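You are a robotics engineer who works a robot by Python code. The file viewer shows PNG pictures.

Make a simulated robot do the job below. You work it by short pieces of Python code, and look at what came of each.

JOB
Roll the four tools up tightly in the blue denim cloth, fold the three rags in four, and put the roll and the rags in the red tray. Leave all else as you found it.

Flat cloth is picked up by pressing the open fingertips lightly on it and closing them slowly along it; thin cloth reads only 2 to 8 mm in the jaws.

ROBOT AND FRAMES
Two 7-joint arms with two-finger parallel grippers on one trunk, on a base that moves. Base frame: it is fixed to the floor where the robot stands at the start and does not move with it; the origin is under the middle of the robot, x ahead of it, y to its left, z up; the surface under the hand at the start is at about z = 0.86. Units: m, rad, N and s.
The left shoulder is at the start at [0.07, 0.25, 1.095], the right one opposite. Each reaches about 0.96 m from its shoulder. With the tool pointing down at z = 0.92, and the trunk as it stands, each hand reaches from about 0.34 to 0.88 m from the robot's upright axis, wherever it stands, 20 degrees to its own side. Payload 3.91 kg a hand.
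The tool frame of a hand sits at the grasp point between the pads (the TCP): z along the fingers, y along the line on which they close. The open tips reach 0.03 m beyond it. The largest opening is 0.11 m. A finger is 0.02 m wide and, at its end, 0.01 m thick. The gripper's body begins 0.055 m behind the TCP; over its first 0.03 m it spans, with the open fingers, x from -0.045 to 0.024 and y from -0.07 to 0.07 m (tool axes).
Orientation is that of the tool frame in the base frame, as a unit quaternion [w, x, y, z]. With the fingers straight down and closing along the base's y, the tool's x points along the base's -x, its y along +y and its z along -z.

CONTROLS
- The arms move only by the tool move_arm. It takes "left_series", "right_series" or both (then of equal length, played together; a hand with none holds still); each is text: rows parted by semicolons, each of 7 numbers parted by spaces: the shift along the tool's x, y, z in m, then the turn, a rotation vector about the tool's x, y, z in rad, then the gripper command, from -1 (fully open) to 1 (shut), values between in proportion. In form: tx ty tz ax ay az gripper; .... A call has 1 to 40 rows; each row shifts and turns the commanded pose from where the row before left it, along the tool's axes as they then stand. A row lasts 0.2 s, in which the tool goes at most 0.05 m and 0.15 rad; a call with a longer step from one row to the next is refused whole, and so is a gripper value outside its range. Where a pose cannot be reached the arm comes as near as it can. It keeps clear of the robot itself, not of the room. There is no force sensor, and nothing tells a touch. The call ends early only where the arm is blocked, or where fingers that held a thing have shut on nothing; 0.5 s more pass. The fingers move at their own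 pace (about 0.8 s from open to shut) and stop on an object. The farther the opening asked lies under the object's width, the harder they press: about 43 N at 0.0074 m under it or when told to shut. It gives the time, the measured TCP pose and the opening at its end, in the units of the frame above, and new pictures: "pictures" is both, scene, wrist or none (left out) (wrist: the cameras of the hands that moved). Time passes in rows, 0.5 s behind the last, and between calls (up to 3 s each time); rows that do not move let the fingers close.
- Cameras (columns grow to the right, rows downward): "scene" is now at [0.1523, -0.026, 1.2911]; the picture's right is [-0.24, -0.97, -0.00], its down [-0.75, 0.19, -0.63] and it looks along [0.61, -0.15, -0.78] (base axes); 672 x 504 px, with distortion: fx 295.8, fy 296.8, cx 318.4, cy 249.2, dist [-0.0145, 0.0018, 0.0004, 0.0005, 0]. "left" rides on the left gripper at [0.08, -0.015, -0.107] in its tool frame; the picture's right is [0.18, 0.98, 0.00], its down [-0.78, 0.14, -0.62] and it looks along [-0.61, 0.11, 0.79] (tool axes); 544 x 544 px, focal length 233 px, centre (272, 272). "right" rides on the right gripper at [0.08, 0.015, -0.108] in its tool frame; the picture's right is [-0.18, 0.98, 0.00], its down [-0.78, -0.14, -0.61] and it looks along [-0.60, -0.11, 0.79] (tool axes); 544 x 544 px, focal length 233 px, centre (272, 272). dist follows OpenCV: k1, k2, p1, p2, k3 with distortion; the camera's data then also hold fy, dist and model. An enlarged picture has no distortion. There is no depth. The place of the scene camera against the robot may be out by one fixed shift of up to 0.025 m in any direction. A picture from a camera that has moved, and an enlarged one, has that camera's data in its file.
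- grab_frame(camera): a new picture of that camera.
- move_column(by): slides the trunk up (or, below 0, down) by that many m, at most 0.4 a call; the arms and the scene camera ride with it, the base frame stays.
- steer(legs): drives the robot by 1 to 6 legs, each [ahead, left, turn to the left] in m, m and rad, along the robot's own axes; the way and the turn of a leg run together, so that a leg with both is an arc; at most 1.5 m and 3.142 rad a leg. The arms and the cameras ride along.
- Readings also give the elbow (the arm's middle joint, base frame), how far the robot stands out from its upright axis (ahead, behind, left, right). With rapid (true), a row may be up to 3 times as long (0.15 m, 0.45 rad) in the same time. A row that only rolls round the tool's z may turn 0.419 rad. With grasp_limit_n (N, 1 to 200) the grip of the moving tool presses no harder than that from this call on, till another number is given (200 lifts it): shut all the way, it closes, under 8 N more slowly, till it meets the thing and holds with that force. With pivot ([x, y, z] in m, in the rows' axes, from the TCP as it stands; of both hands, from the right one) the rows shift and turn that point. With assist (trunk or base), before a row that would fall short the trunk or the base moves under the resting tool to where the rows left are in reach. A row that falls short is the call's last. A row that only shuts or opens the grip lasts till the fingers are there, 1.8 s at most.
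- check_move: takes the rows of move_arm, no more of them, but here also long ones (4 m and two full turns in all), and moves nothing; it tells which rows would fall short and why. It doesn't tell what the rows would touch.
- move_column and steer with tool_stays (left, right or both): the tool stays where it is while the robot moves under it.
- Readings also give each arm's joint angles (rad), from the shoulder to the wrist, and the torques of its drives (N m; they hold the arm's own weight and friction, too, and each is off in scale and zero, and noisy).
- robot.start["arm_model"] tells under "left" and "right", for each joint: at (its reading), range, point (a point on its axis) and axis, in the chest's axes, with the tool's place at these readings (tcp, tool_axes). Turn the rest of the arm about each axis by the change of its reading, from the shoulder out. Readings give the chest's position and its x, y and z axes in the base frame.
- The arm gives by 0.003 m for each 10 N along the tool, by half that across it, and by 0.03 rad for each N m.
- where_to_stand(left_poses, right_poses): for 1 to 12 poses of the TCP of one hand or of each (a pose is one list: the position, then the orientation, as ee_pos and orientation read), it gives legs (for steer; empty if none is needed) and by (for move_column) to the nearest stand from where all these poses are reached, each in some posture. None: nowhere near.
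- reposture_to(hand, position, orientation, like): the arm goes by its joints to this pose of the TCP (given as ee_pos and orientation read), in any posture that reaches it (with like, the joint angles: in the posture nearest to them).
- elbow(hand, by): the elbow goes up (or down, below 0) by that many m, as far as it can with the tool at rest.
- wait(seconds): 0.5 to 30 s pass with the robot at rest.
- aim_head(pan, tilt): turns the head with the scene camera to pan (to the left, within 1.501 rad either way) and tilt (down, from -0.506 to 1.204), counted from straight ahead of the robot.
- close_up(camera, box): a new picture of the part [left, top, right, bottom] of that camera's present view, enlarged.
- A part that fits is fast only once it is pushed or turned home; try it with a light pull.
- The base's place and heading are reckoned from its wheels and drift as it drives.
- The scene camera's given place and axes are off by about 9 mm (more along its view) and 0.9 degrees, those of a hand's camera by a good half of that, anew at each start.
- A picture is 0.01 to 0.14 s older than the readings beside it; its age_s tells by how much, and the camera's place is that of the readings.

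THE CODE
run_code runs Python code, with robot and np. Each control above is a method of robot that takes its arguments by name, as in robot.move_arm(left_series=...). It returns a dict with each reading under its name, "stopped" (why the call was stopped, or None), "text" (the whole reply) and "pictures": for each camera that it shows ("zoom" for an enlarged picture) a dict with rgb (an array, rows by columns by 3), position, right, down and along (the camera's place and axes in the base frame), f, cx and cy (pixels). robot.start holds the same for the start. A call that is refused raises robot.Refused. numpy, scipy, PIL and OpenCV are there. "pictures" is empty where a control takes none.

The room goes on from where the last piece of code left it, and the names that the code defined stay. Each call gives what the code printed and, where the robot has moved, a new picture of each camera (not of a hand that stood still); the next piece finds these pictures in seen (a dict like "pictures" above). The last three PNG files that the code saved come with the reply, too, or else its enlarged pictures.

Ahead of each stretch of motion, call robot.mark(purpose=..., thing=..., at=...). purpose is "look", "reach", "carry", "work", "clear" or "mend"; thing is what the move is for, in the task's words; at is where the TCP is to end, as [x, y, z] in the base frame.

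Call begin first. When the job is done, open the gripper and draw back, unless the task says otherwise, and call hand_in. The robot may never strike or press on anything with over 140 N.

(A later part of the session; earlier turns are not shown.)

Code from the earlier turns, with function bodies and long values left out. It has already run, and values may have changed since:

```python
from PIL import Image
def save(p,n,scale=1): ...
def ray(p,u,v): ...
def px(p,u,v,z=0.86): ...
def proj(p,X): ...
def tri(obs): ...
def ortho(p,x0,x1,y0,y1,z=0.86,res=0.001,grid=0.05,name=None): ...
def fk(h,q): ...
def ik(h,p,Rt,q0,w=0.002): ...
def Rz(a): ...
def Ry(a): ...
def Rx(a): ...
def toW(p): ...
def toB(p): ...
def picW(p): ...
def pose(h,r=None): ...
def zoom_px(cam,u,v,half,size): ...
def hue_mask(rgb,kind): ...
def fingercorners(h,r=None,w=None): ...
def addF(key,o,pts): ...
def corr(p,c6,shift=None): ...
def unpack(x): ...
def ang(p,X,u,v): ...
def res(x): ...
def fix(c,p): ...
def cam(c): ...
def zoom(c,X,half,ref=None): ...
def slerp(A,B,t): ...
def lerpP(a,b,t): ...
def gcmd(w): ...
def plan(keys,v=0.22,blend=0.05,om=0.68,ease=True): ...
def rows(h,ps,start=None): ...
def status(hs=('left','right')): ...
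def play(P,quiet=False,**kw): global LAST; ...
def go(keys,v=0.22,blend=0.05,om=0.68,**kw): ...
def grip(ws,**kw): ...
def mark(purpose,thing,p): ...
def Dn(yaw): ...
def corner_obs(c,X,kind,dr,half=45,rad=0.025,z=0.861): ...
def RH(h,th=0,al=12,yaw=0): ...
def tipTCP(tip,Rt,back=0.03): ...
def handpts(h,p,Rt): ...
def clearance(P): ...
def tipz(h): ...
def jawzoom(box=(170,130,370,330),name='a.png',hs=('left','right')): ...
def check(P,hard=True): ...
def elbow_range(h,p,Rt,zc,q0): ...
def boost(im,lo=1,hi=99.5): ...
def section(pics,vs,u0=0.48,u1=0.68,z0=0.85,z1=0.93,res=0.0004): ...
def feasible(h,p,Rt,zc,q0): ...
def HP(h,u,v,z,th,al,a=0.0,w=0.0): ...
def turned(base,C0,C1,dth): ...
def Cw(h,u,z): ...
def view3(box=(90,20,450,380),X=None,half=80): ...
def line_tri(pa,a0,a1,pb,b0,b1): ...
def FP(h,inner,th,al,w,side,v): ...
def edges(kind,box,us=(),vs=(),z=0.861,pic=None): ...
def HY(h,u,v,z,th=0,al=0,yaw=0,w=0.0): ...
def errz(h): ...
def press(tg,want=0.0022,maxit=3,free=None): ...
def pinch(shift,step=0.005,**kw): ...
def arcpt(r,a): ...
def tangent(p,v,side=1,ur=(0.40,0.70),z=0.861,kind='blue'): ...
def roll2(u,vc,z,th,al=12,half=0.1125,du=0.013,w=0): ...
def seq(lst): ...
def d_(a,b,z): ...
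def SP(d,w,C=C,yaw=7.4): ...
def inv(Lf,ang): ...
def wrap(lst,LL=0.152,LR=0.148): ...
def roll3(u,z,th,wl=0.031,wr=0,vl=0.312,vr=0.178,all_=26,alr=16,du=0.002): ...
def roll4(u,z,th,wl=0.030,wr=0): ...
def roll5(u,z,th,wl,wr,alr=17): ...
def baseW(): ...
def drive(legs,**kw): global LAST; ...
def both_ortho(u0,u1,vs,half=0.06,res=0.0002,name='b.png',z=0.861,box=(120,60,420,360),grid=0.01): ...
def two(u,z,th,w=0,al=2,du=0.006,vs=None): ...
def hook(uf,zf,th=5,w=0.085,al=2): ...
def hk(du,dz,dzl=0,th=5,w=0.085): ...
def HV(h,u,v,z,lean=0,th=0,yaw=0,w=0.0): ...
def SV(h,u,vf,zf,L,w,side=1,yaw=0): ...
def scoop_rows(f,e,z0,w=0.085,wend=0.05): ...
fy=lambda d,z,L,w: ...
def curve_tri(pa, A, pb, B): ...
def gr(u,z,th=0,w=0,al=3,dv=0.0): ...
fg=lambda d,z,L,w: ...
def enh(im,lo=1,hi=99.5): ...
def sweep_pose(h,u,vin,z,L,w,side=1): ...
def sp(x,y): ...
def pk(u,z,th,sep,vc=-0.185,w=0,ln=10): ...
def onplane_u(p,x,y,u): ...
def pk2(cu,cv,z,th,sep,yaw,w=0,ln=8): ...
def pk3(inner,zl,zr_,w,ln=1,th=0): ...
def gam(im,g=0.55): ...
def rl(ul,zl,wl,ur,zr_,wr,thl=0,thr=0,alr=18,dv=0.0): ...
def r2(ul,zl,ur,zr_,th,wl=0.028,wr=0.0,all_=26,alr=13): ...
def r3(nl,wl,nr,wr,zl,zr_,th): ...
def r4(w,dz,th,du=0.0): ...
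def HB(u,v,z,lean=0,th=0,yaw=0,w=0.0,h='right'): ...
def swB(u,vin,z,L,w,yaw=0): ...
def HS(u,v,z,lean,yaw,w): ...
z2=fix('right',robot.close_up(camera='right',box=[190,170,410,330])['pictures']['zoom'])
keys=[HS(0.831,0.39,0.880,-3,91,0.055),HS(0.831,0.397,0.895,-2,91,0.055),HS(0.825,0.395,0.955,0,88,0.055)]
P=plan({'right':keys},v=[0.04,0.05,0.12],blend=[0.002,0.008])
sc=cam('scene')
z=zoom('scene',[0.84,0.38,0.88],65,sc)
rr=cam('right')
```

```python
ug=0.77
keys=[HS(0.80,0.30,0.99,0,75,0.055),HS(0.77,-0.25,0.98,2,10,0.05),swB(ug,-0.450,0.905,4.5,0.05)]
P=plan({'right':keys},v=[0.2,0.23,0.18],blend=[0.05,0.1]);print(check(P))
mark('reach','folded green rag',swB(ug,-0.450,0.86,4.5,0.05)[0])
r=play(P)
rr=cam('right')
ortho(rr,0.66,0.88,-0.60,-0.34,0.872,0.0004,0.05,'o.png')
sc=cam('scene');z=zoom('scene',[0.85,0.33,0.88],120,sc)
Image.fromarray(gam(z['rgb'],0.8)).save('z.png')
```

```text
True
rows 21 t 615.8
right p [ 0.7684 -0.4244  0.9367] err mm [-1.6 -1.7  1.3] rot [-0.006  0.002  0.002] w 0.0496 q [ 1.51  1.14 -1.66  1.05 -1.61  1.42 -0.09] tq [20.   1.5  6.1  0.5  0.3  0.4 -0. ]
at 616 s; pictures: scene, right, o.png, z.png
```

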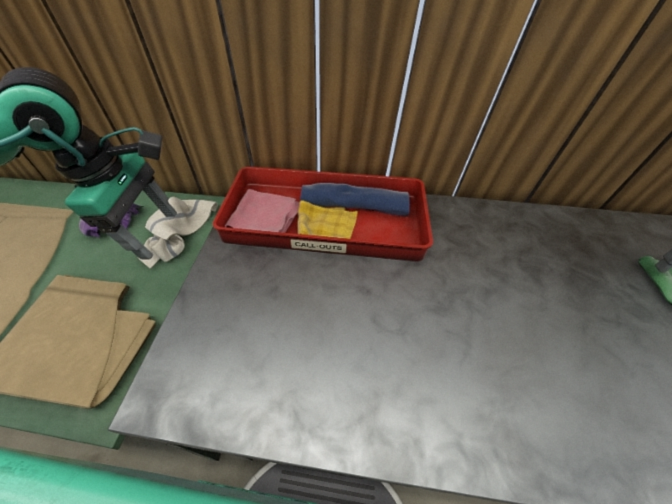

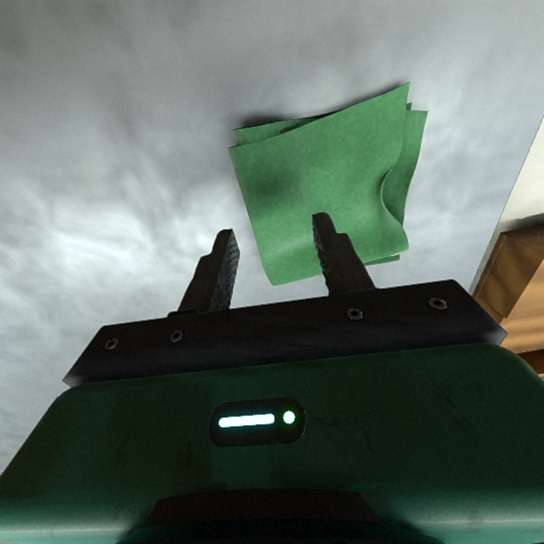

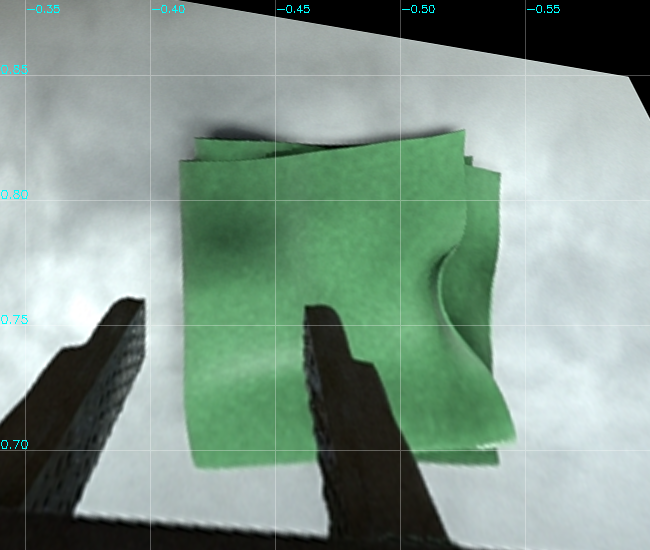

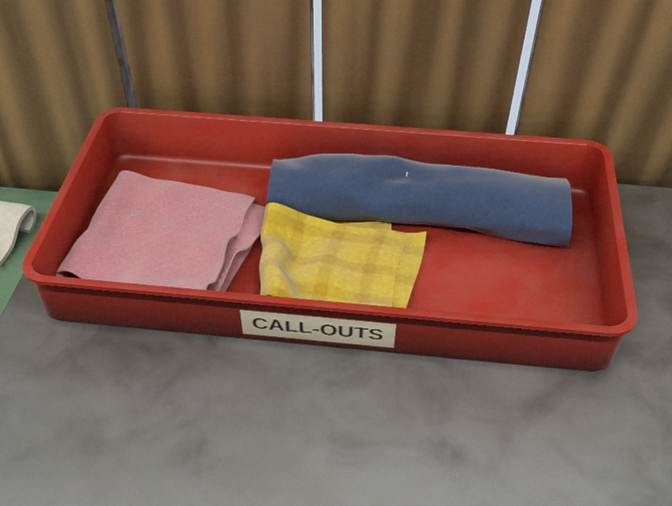

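```python
ug=0.764;ving=-0.451
k=swB(ug,ving,0.860,4.5,0.05)
r=go({'right':[swB(ug,ving,0.878,4.5,0.05),k]},v=[0.08,0.04],blend=0.008)
print(errz('right'),tipz('right'))
Z=jawzoom((150,130,390,370),'a.png',('right',))
```

```text
rows 5 t 617.8
right p [ 0.763  -0.4243  0.8915] err mm [-1.  -0.6  1.1] rot [-0.008  0.002  0.   ] w 0.049 q [ 1.43  1.14 -1.66  1.04 -1.6   1.34 -0.08] tq [17.5  0.8  5.5  1.7  0.8  0.1  0.1]
0.0011310025948102487 [ 0.7629 -0.4269  0.8616]
at 618 s; pictures: scene, right, a.png
```

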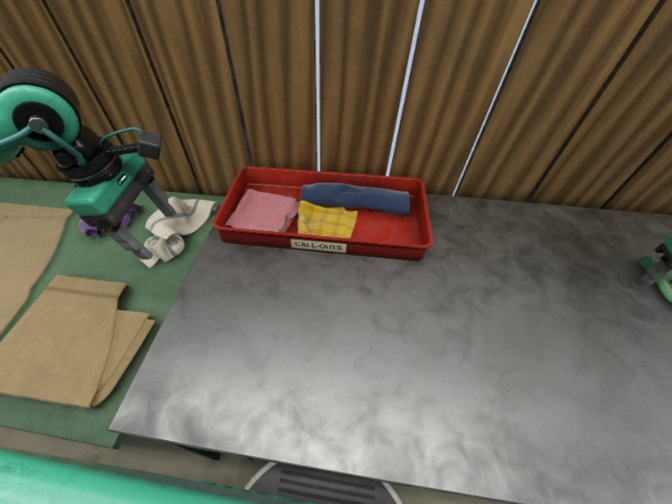

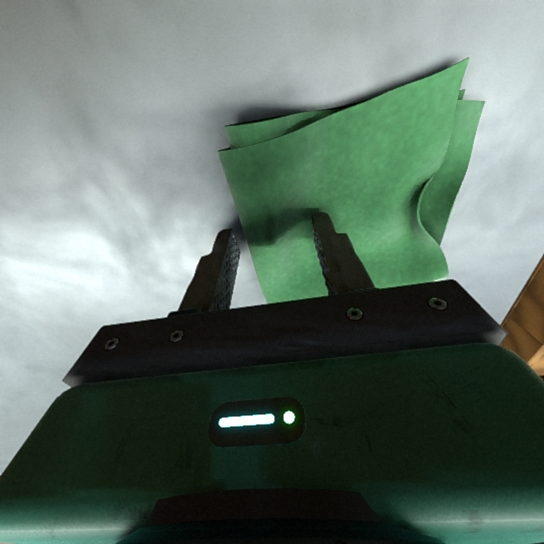

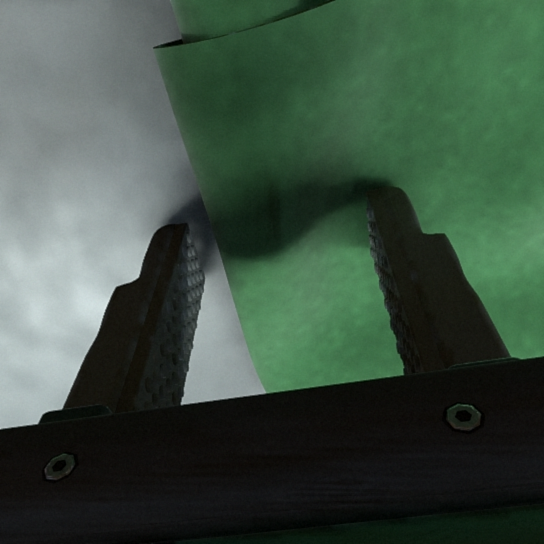

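```python
ws=[0.050,0.044,0.038,0.032,0.026,0.020,0.012,0.0,0.0]
zs=[0.8585,0.8585,0.8585,0.8585,0.859,0.860,0.861,0.862,0.862]
P={'right':[swB(ug,ving,z_,4.5,w) for w,z_ in zip(ws,zs)]}
for i in (-1,-2):
    kk=swB(ug,ving,zs[i],4.5,0.008);P['right'][i]=(kk[0],kk[1],0.0)
mark('reach','folded green rag',P['right'][-1][0])
r=play(P)
print(errz('right'),tipz('right'))
Z=jawzoom((150,110,410,370),'a.png',('right',))
```

```text
rows 9 t 619.9
right p [ 0.7636 -0.443   0.8942] err mm [-0.4  1.7  3.5] rot [-0.008 -0.003  0.002] w 0.0047 q [ 1.42  1.13 -1.65  0.97 -1.59  1.34 -0.14] tq [16.2  3.7  4.   0.4  0.2  0.2  0. ]
0.0034786436050949776 [ 0.7637 -0.4456  0.8643]
at 620 s; pictures: scene, right, a.png
```

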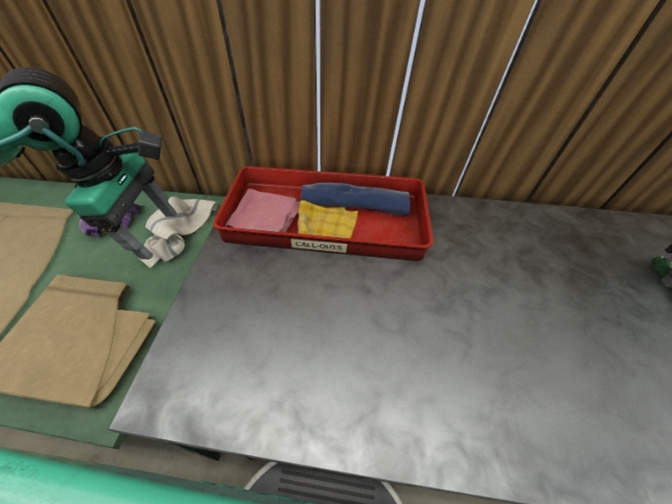

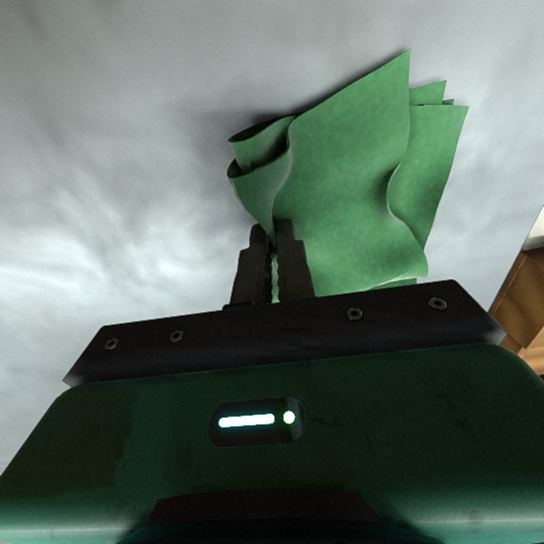

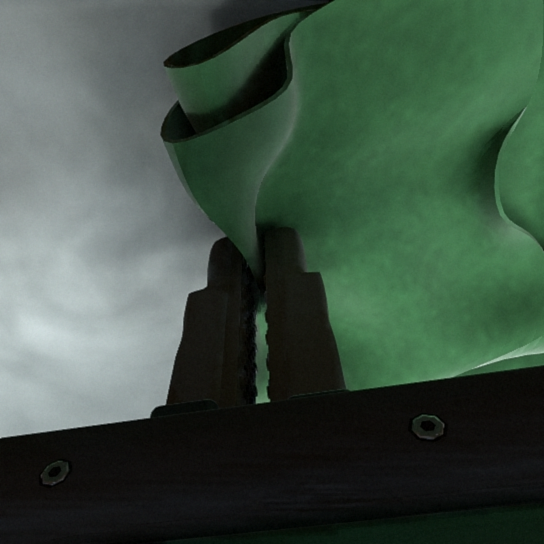

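```python
k=HB(ug-0.004,-0.445,0.965,0,0,0,0.0)
mark('carry','folded green rag',k[0])
r=go({'right':[HB(ug,-0.449,0.89,3,0,0,0.0),k]},v=[0.08,0.14],blend=0.015)
Z=jawzoom((130,70,430,370),'a.png',('right',))
Image.fromarray(gam(Z[0]['rgb'],0.7)).save('a.png')
```

```text
rows 6 t 621.5
right p [ 0.7596 -0.4438  0.9938] err mm [-0.4  1.2  0.3] rot [-0.008  0.003  0.004] w 0.003 q [ 1.57  1.16 -1.58  0.98 -1.57  1.56 -0.18] tq [19.4  0.1  6.1  1.   0.2  0.2  0. ]
at 622 s; pictures: scene, right, a.png
```

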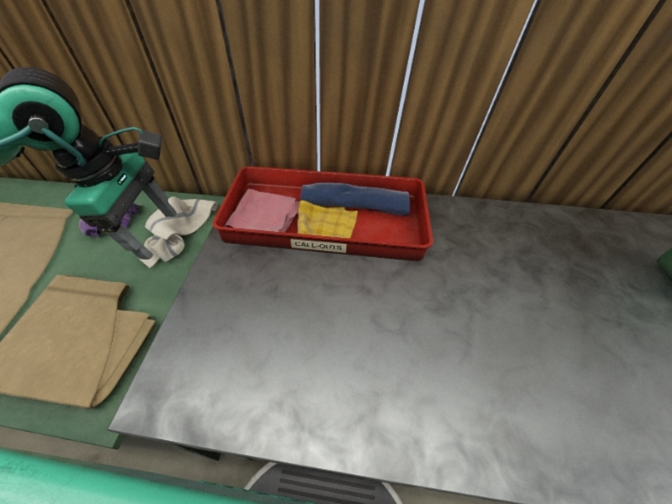

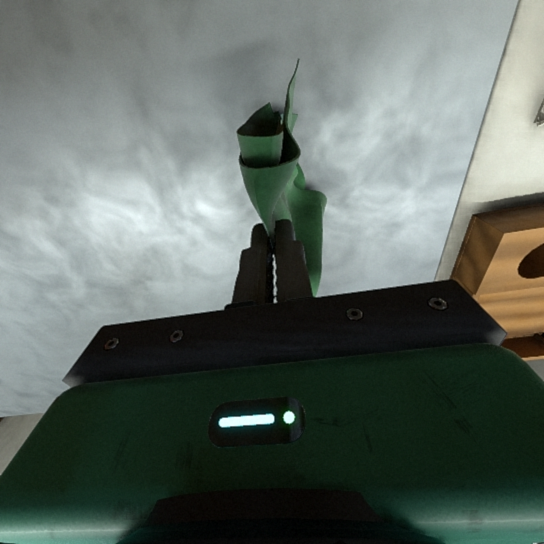

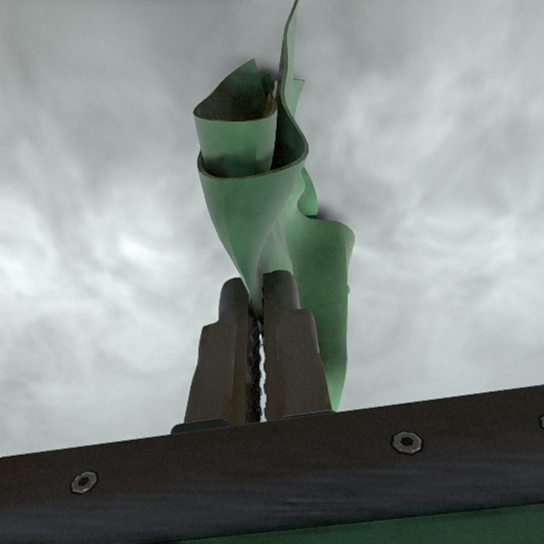

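```python
ut=0.824
keys=[HB(0.765,-0.42,1.02),HB(0.79,-0.2,1.055),HB(0.82,0.06,1.055),HB(ut,0.135,1.035)]
mark('carry','folded green rag',keys[-1][0])
P=plan({'right':keys},v=[0.16,0.22,0.22,0.14],blend=[0.04,0.1,0.04]);check(P)
r=play(P)
sc=cam('scene');z=zoom('scene',[0.83,0.16,0.95],80,sc)
Image.fromarray(gam(z['rgb'],0.75)).save('z.png')
Z=jawzoom((120,30,420,330),'a.png',('right',))
Image.fromarray(gam(Z[0]['rgb'],0.7)).save('a.png')
```

```text
rows 17 t 626.4
right p [0.8237 0.1362 1.062 ] err mm [-0.3  1.2 -1.5] rot [-0.004 -0.004  0.004] w 0.003 q [ 1.68  0.45 -1.57  1.4  -1.49  1.63  0.94] tq [27.8  0.8  7.5  0.2  0.3  0.3  0. ]
at 627 s; pictures: scene, right, z.png, a.png
```

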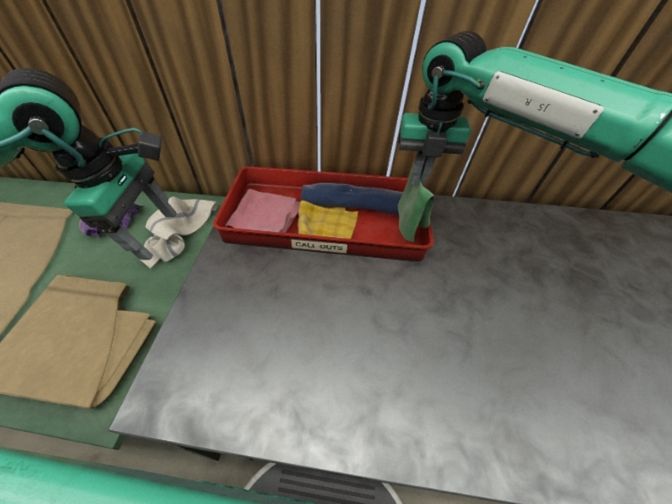

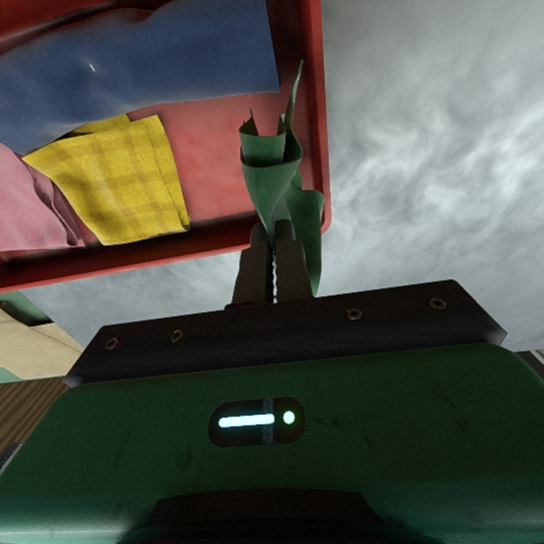

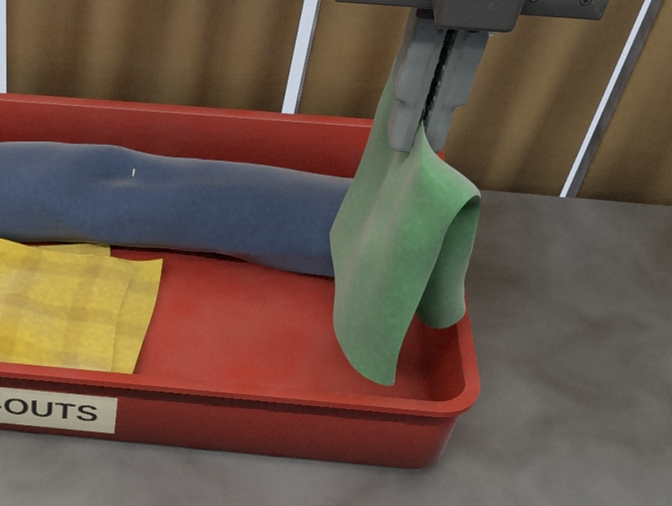

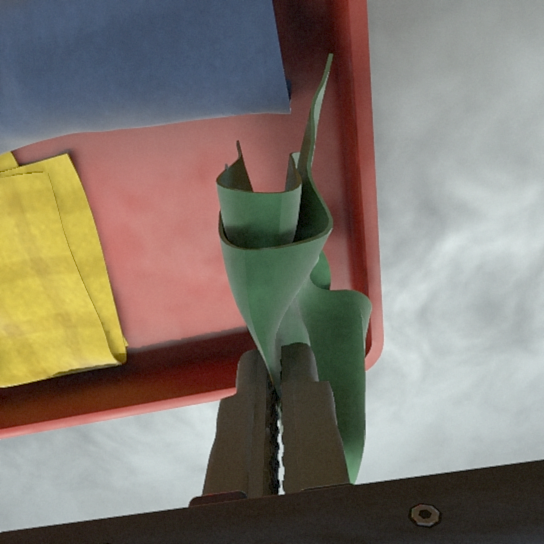

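```python
z2=Z[0]
print(tri([(z,464,318),(z2,368,299)]))
print(tri([(z,331,232),(z2,238,142)]))
print(tri([(z,478,196),(z2,352,485)]))
for zz in (0.93,0.95): print(px(z2,331,55,zz),px(z2,238,142,zz),px(z2,293,155,zz),px(z2,368,299,zz))
print(onplane_u(z,393,384,0.775))
rr=cam('right');ortho(rr,0.72,0.99,0.04,0.34,0.868,0.0004,0.05,'o.png')
```

```text
(array([0.805 , 0.0879, 0.9376]), [np.float64(0.002294963078127819), np.float64(0.0022949630781277284)])
(array([0.887 , 0.1475, 0.9177]), [np.float64(0.0073544186210135944), np.float64(0.007354418621013637)])
(array([0.7725, 0.1143, 1.0444]), [np.float64(0.0018974776752178507), np.float64(0.0018974776752178934)])
[0.9075 0.0944 0.93  ] [0.8858 0.1394 0.93  ] [0.8762 0.1154 0.93  ] [0.8015 0.0844 0.93  ]
[0.9065 0.0967 0.95  ] [0.8866 0.1379 0.95  ] [0.8778 0.1159 0.95  ] [0.8094 0.0875 0.95  ]
[0.775  0.1234 0.9122]
at 627 s; pictures: o.png
```

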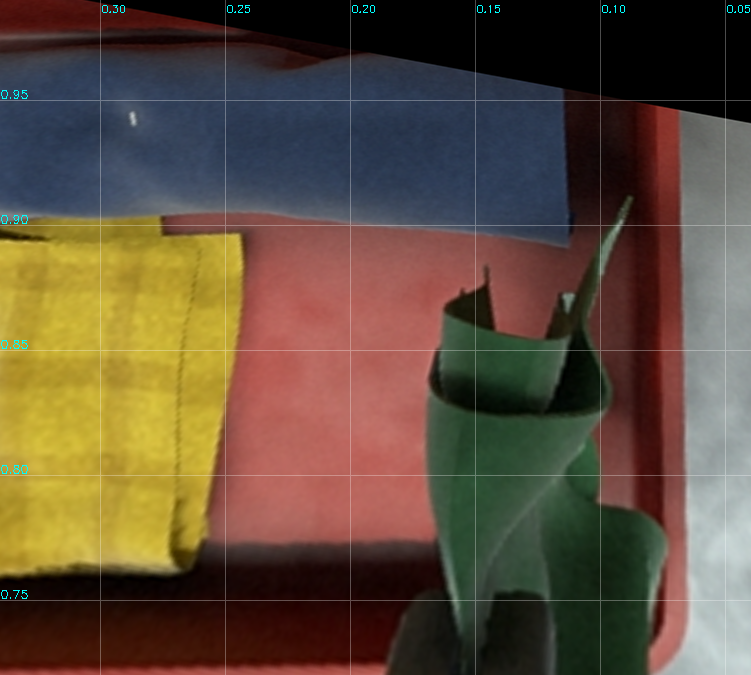

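```python
ut=0.817
lay=[HB(ut,0.148,1.015),HB(ut,0.143,0.988),HB(ut,0.168,0.966,2),HB(ut,0.198,0.945,5)]
mark('carry','folded green rag',HB(ut,0.228,0.879,20)[0])
r=go({'right':lay},v=[0.07,0.07,0.07,0.07],blend=[0.008,0.006,0.012])
sc=cam('scene');z=zoom('scene',[0.83,0.18,0.91],60,sc)
Image.fromarray(gam(z['rgb'],0.75)).save('z.png')
Z=jawzoom((170,50,450,330),'a.png',('right',))
Image.fromarray(gam(Z[0]['rgb'],0.7)).save('a.png')
```

```text
rows 10 t 629.6
right p [0.8166 0.201  0.9712] err mm [-0.4  0.4 -2.2] rot [-0.005 -0.005  0.003] w 0.003 q [ 1.57  0.29 -1.66  1.34 -1.6   1.57  1.04] tq [28.4  0.6  7.5  0.5  0.3  0.4 -0. ]
at 630 s; pictures: scene, right, z.png, a.png
```

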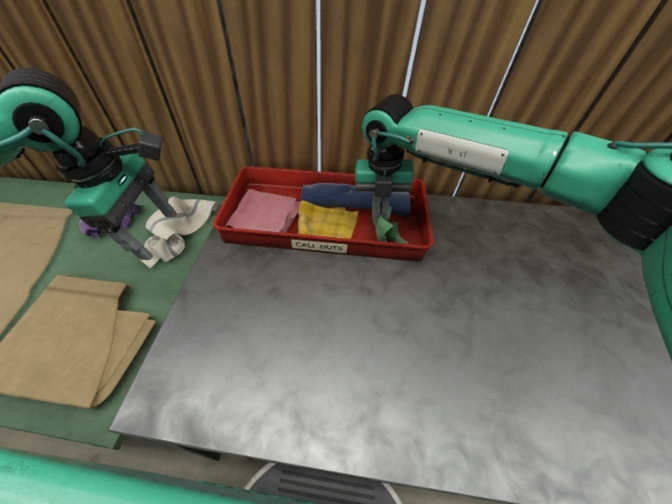

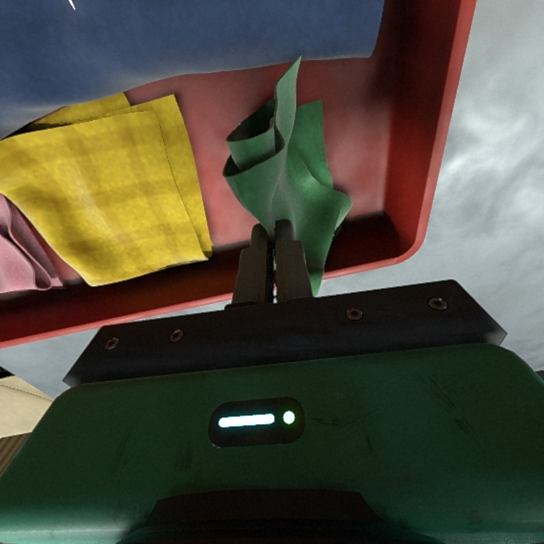

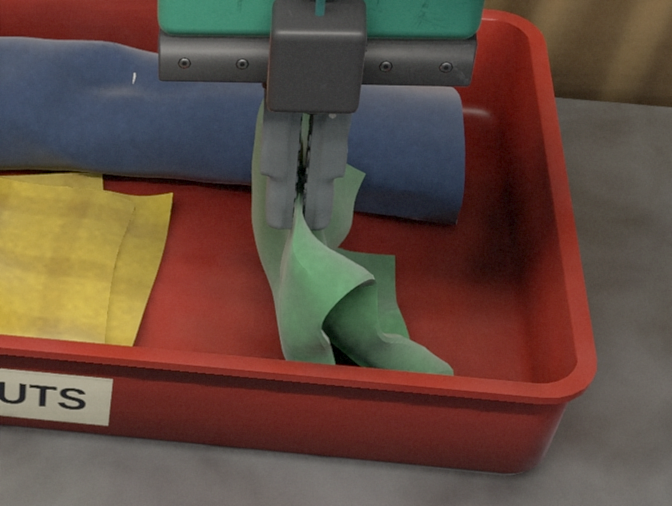

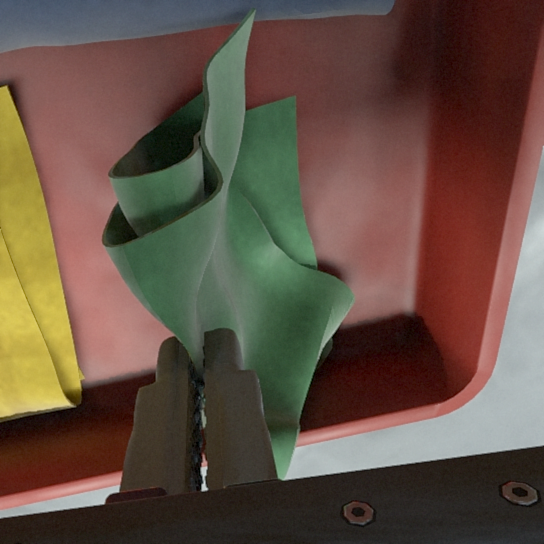

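```python
lay=[HB(ut,0.218,0.928,11),HB(ut+0.002,0.229,0.905,18)]
r=go({'right':lay},v=0.06,blend=0.01)
sc=cam('scene');z=zoom('scene',[0.83,0.19,0.90],55,sc)
Image.fromarray(gam(z['rgb'],0.75)).save('z.png')
Z=jawzoom((170,20,480,330),'a.png',('right',))
Image.fromarray(gam(Z[0]['rgb'],0.7)).save('a.png')
```

```text
rows 6 t 631.4
right p [0.8182 0.239  0.9299] err mm [-0.8  0.7 -2.1] rot [-0.005 -0.006  0.001] w 0.003 q [ 1.55  0.09 -1.77  1.16 -1.67  1.66  1.07] tq [29.3  0.4  5.8  0.4  0.1  0.6  0.1]
at 631 s; pictures: scene, right, z.png, a.png
```

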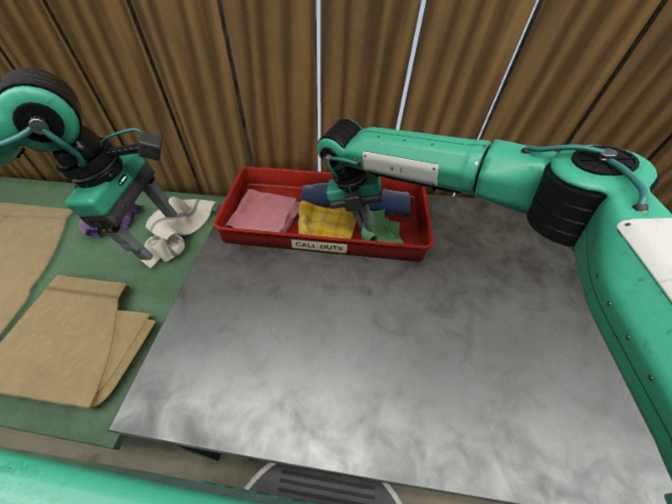

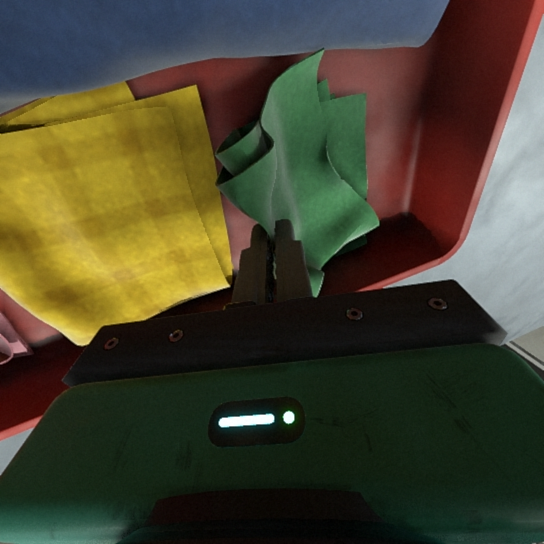

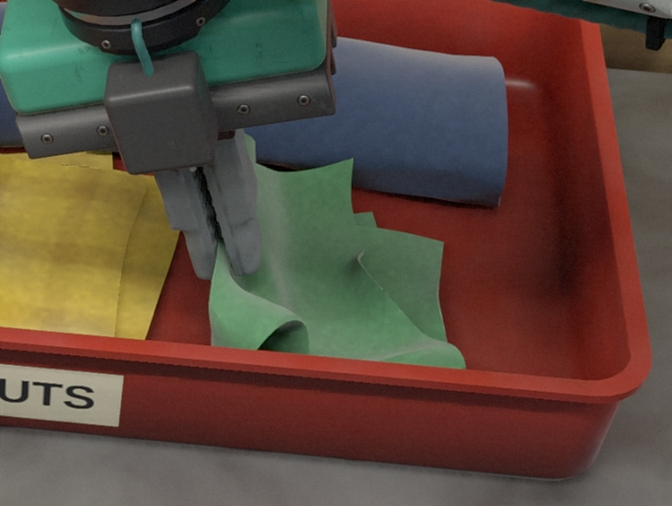

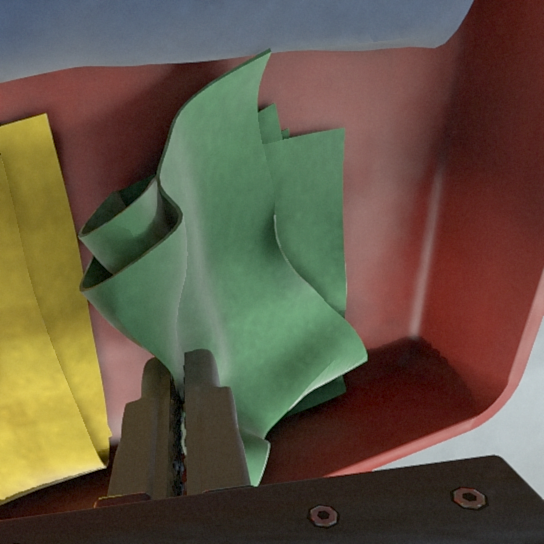

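```python
print(px(z,443,242,0.87),px(z,373,212,0.868))
lay=[HB(ut+0.004,0.228,0.89,23),HB(ut+0.005,0.226,0.879,26)]
r=go({'right':lay},v=0.04,blend=0.005)
print(errz('right'),tipz('right'))
sc=cam('scene');z=zoom('scene',[0.83,0.19,0.89],55,sc)
Image.fromarray(gam(z['rgb'],0.75)).save('z.png')
Z=jawzoom((170,20,480,330),'a.png',('right',))
Image.fromarray(gam(Z[0]['rgb'],0.7)).save('a.png')
```

```text
[0.8763 0.142  0.87  ] [0.8929 0.171  0.868 ]
rows 5 t 632.8
right p [0.8212 0.2395 0.9038] err mm [-0.8  0.3 -0.7] rot [-0.002  0.     0.002] w 0.003 q [ 1.52  0.   -1.84  1.05 -1.7   1.71  1.05] tq [26.8  0.3  4.8  0.   0.   0.5 -0. ]
-0.0006638213889748057 [0.8212 0.2263 0.8769]
at 633 s; pictures: scene, right, z.png, a.png
```

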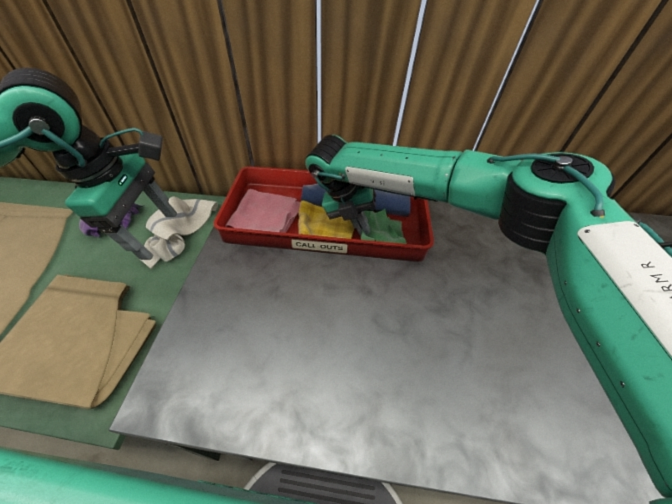

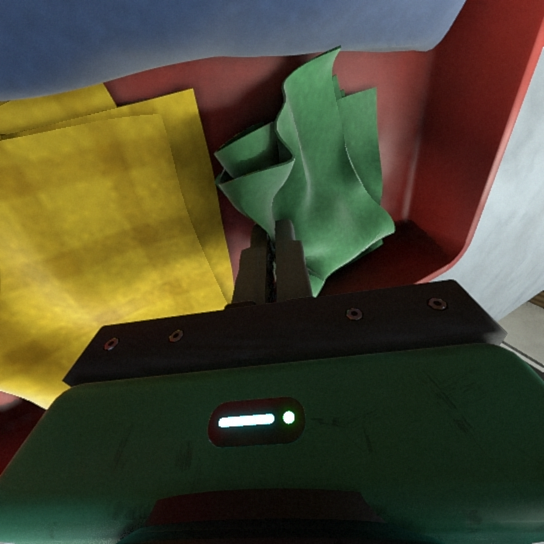

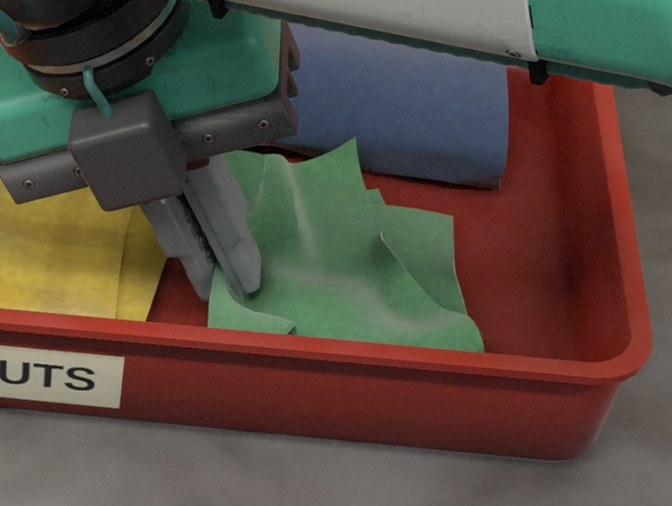

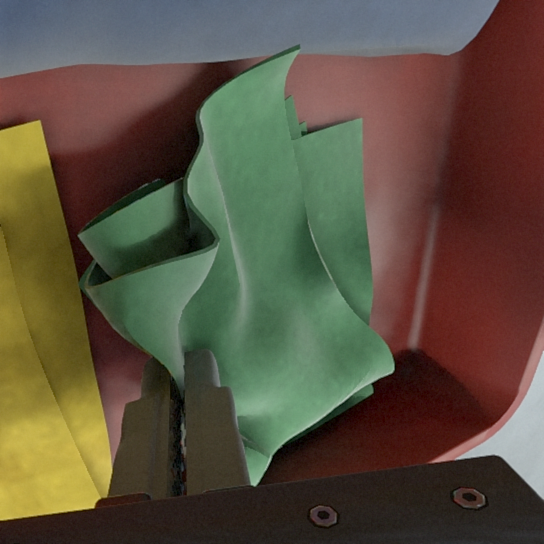

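```python
ut2=ut+0.005;vi=0.2245
P={'right':[swB(ut2,vi,z_,26,w) for z_,w in [(0.879,0.010),(0.879,0.018),(0.880,0.027),(0.881,0.036),(0.883,0.044)]]}
k=swB(ut2-0.008,vi+0.015,0.975,12,0.05)
mark('clear','folded green rag',k[0])
play(P,quiet=True)
r=go({'right':[swB(ut2,vi+0.014,0.912,25,0.046),k]},v=[0.07,0.14],blend=0.012)
sc=cam('scene');z=zoom('scene',[0.83,0.19,0.89],55,sc)
Image.fromarray(gam(z['rgb'],0.75)).save('z.png')
rr=cam('right')
im=ortho(rr,0.72,0.95,0.06,0.34,0.874,0.0004,0.05);Image.fromarray(gam(im,0.8)).save('o.png')
```

```text
rows 6 t 635.9
right p [0.8137 0.2713 1.006 ] err mm [-0.3  1.1 -2. ] rot [-0.006 -0.004  0.003] w 0.0502 q [ 1.63  0.08 -1.66  1.18 -1.59  1.7   1.08] tq [28.4  1.2  6.4  0.1  0.2  0.5 -0. ]
at 636 s; pictures: scene, right, z.png, o.png
```

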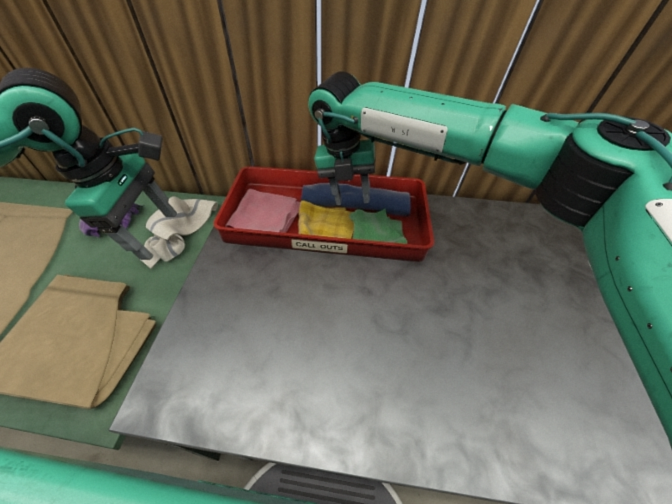

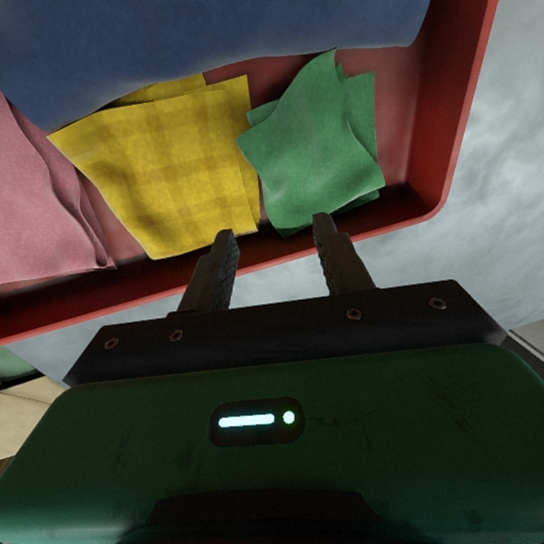

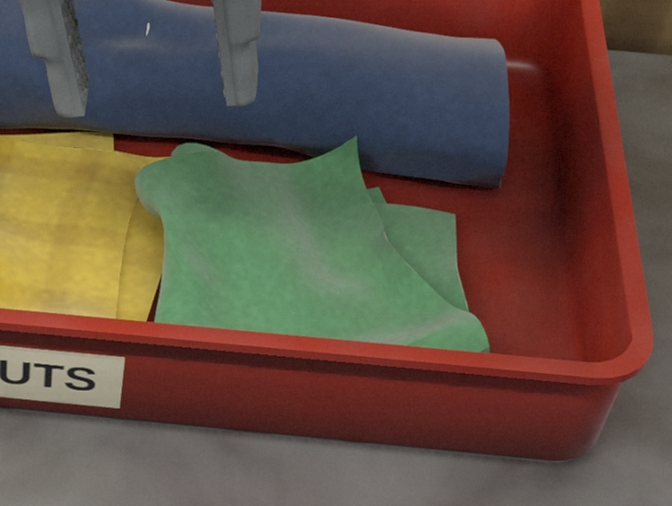

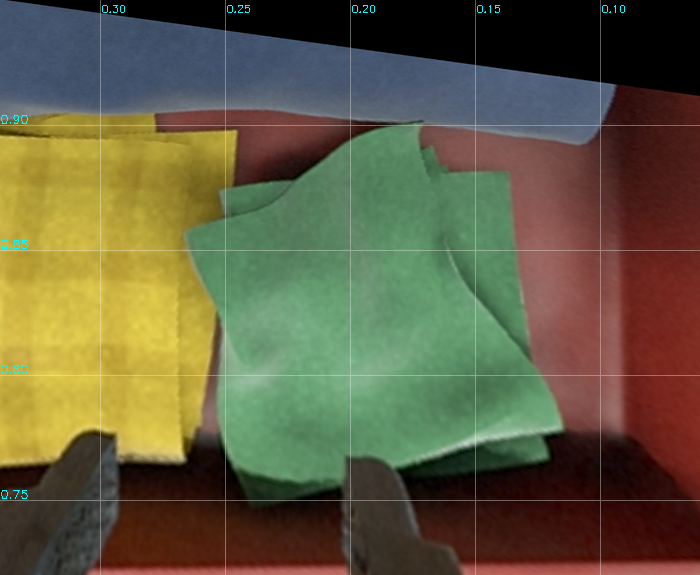

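```python
z2=fix('right',robot.close_up(camera='right',box=[210,40,420,250])['pictures']['zoom'])
Image.fromarray(gam(z2['rgb'],0.75)).save('a.png')
z=zoom('scene',[0.83,0.19,0.885],38,sc)
Image.fromarray(gam(z['rgb'],0.75)).save('z.png')
```

```text
at 636 s; pictures: a.png, z.png
```

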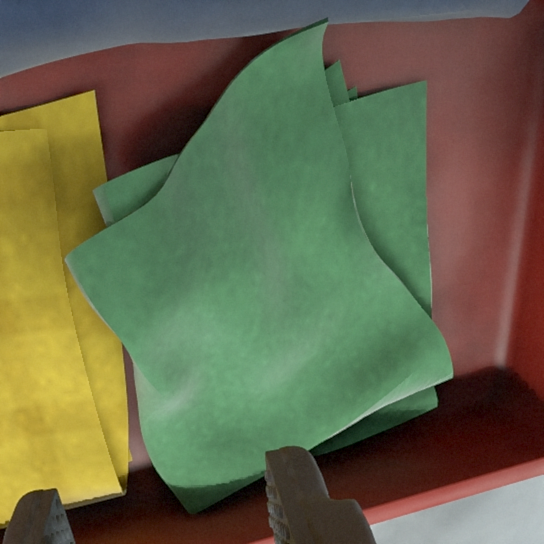

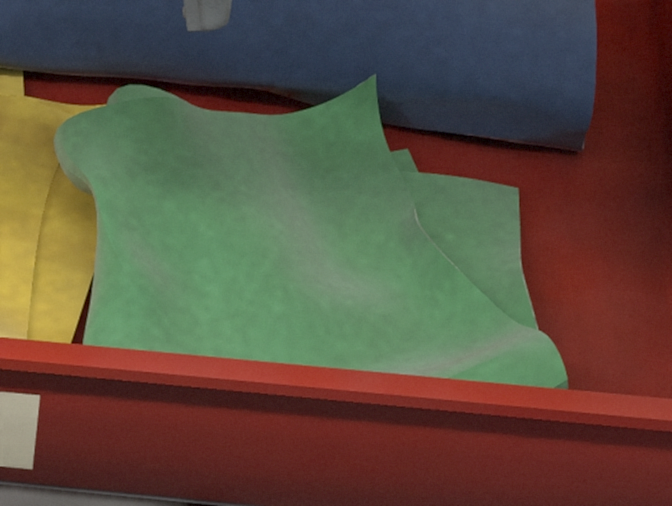

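```python
for n,a,b in [('top far',(327,19),(375,74)),('low far',(339,60),(407,149)),('2nd far',(426,81),(518,187)),('wave',(352,185),(415,210)),('nose far',(65,260),(57,135)),('inner nose far',(93,190),(110,98)),('near right',(451,360),(560,352))]:
    X,e=tri([(z2,*a),(z,*b)]);print(n,X,np.round(e,4))
print(px(z2,437,405,0.868),px(z2,192,514,0.87))
```

```text
top far [0.8997 0.1817 0.8948] [0.0015 0.0015]
low far [0.891  0.1689 0.8747] [0.0016 0.0016]
2nd far [0.8808 0.137  0.8731] [0.001 0.001]
wave [0.8579 0.1678 0.8818] [0.0018 0.0018]
nose far [0.8587 0.2704 0.8955] [0.0029 0.0029]
inner nose far [0.8745 0.257  0.8976] [0.0024 0.0024]
near right [0.7946 0.133  0.8956] [0.0015 0.0015]
[0.7641 0.117  0.868 ] [0.7444 0.2376 0.87  ]
at 636 s; pictures: none, as the robot has not moved
```

```python
keys=[HB(0.862,0.207,0.91,0,0,0,0.0),HB(0.864,0.205,0.877,0,0,0,0.0)]
P=plan({'right':keys},v=[0.14,0.06],blend=0.012);check(P)
mark('work','folded green rag',HB(0.857,0.178,0.877)[0])
r=play(P)
print(errz('right'),tipz('right'))
sc=cam('scene');z=zoom('scene',[0.83,0.19,0.885],42,sc)
Image.fromarray(gam(z['rgb'],0.75)).save('z.png')
Z=jawzoom((170,90,450,370),'a.png',('right',))
Image.fromarray(gam(Z[0]['rgb'],0.7)).save('a.png')
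```

```text
rows 8 t 637.8
right p [0.8639 0.2052 0.9034] err mm [-0.1  0.2 -2.1] rot [-0.006  0.     0.002] w 0.0 q [ 1.46  0.22 -1.64  1.1  -1.63  1.44  0.88] tq [30.4  0.3  6.5  1.8  0.2  0.3  0. ]
-0.0020999999999998797 [0.8639 0.205  0.8734]
at 638 s; pictures: scene, right, z.png, a.png
```

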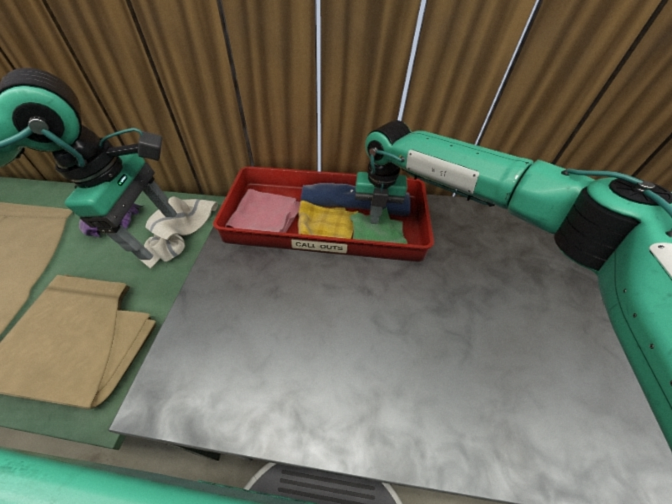

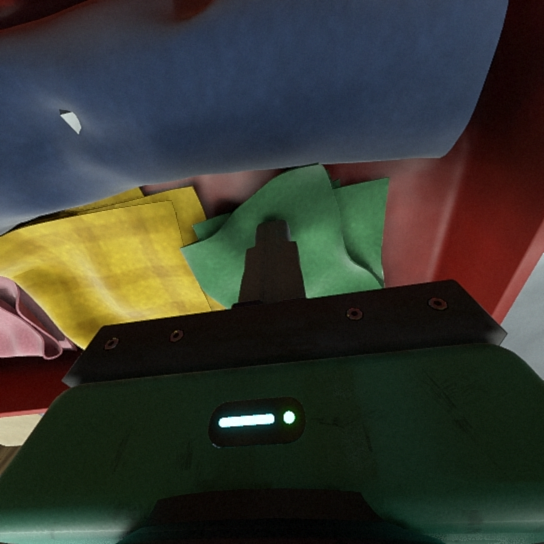

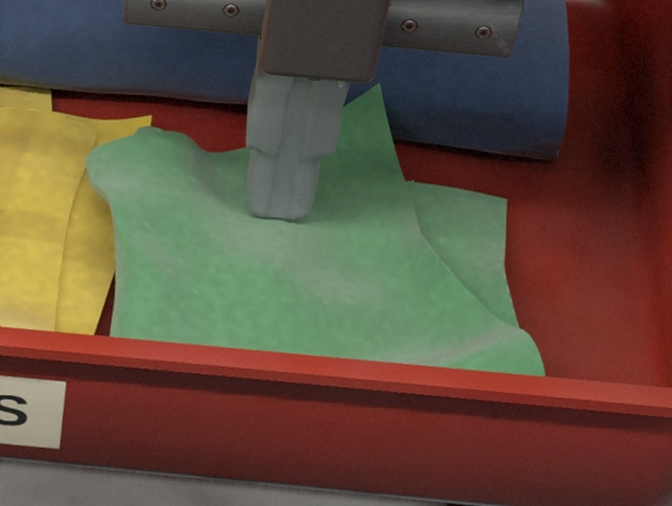

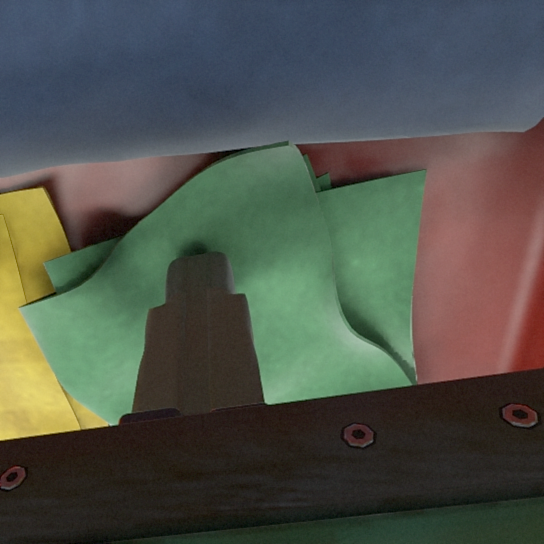

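```python
r=go({'right':[HB(0.863,0.203,0.8755,0,0,0,0.0),HB(0.853,0.183,0.8755,0,-0,-6,0.0)]},v=0.03,blend=0.002)
print(errz('right'),tipz('right'))
sc=cam('scene');z=zoom('scene',[0.83,0.19,0.885],42,sc)
Image.fromarray(gam(z['rgb'],0.75)).save('z.png')
Z=jawzoom((170,90,450,370),'a.png',('right',))
Image.fromarray(gam(Z[0]['rgb'],0.7)).save('a.png')
```

```text
rows 6 t 639.7
right p [0.853  0.183  0.9024] err mm [ 0.  -0.  -1.6] rot [-0.004  0.001  0.001] w 0.0 q [ 1.46  0.29 -1.64  1.18 -1.64  1.44  1.  ] tq [29.   0.7  6.7  1.5  0.3  0.3  0. ]
-0.0015999999999998238 [0.853  0.1829 0.8724]
at 640 s; pictures: scene, right, z.png, a.png
```

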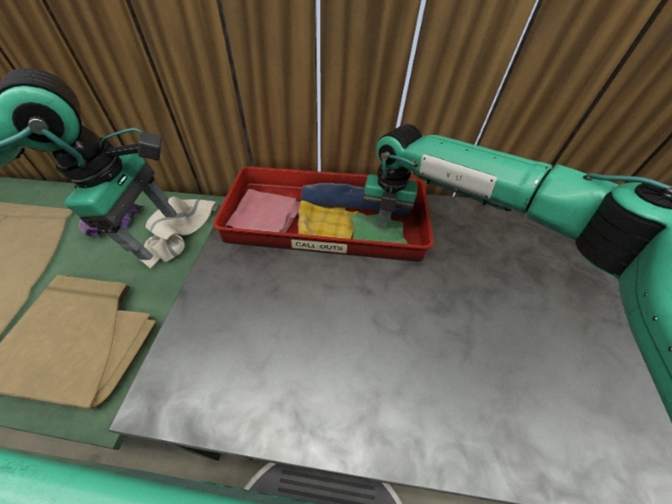

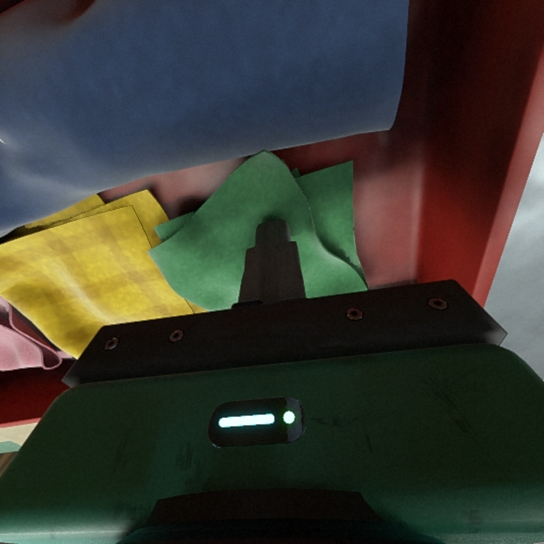

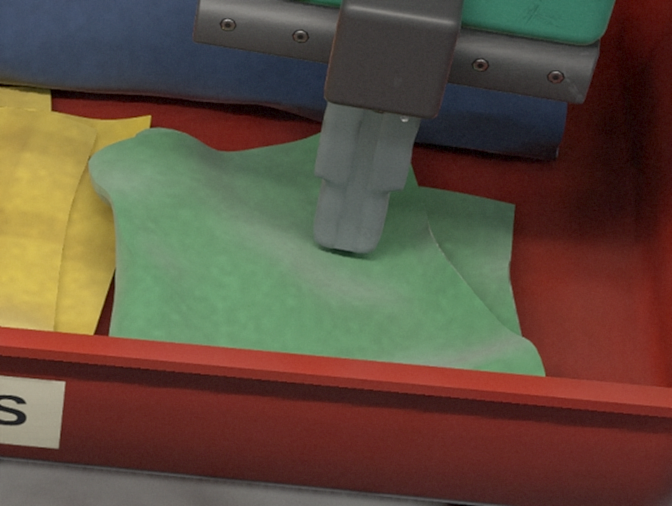

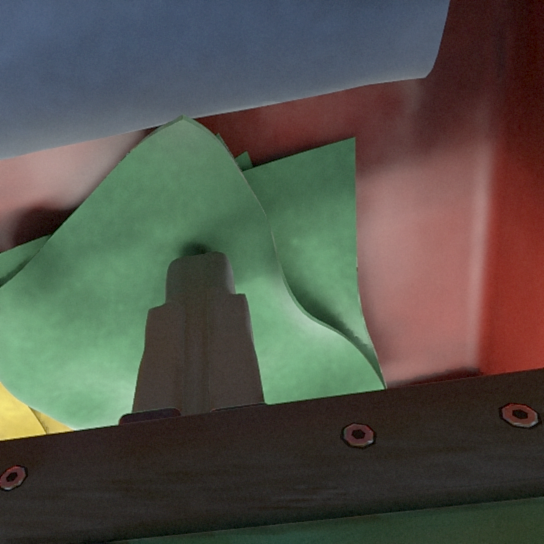

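```python
r=go({'right':[HB(0.853,0.183,0.872,0,0,-6,0.0),HB(0.846,0.168,0.872,0,0,-10,0.0)]},v=0.025,blend=0.001)
print(errz('right'),tipz('right'))
sc=cam('scene');z=zoom('scene',[0.83,0.19,0.885],42,sc)
Image.fromarray(gam(z['rgb'],0.75)).save('z.png')
rr=cam('right')
im=ortho(rr,0.76,0.93,0.08,0.30,0.874,0.0003,0.05);Image.fromarray(gam(im,0.7)).save('o.png')
```

```text
rows 5 t 641.1
right p [0.846  0.168  0.8989] err mm [-0.  -0.  -1.6] rot [-0.006 -0.001  0.003] w 0.0 q [ 1.45  0.33 -1.65  1.24 -1.64  1.43  1.08] tq [29.   1.1  7.3  1.7  0.3  0.4 -0. ]
-0.0015999999999998238 [0.846  0.1678 0.8689]
at 641 s; pictures: scene, right, z.png, o.png
```

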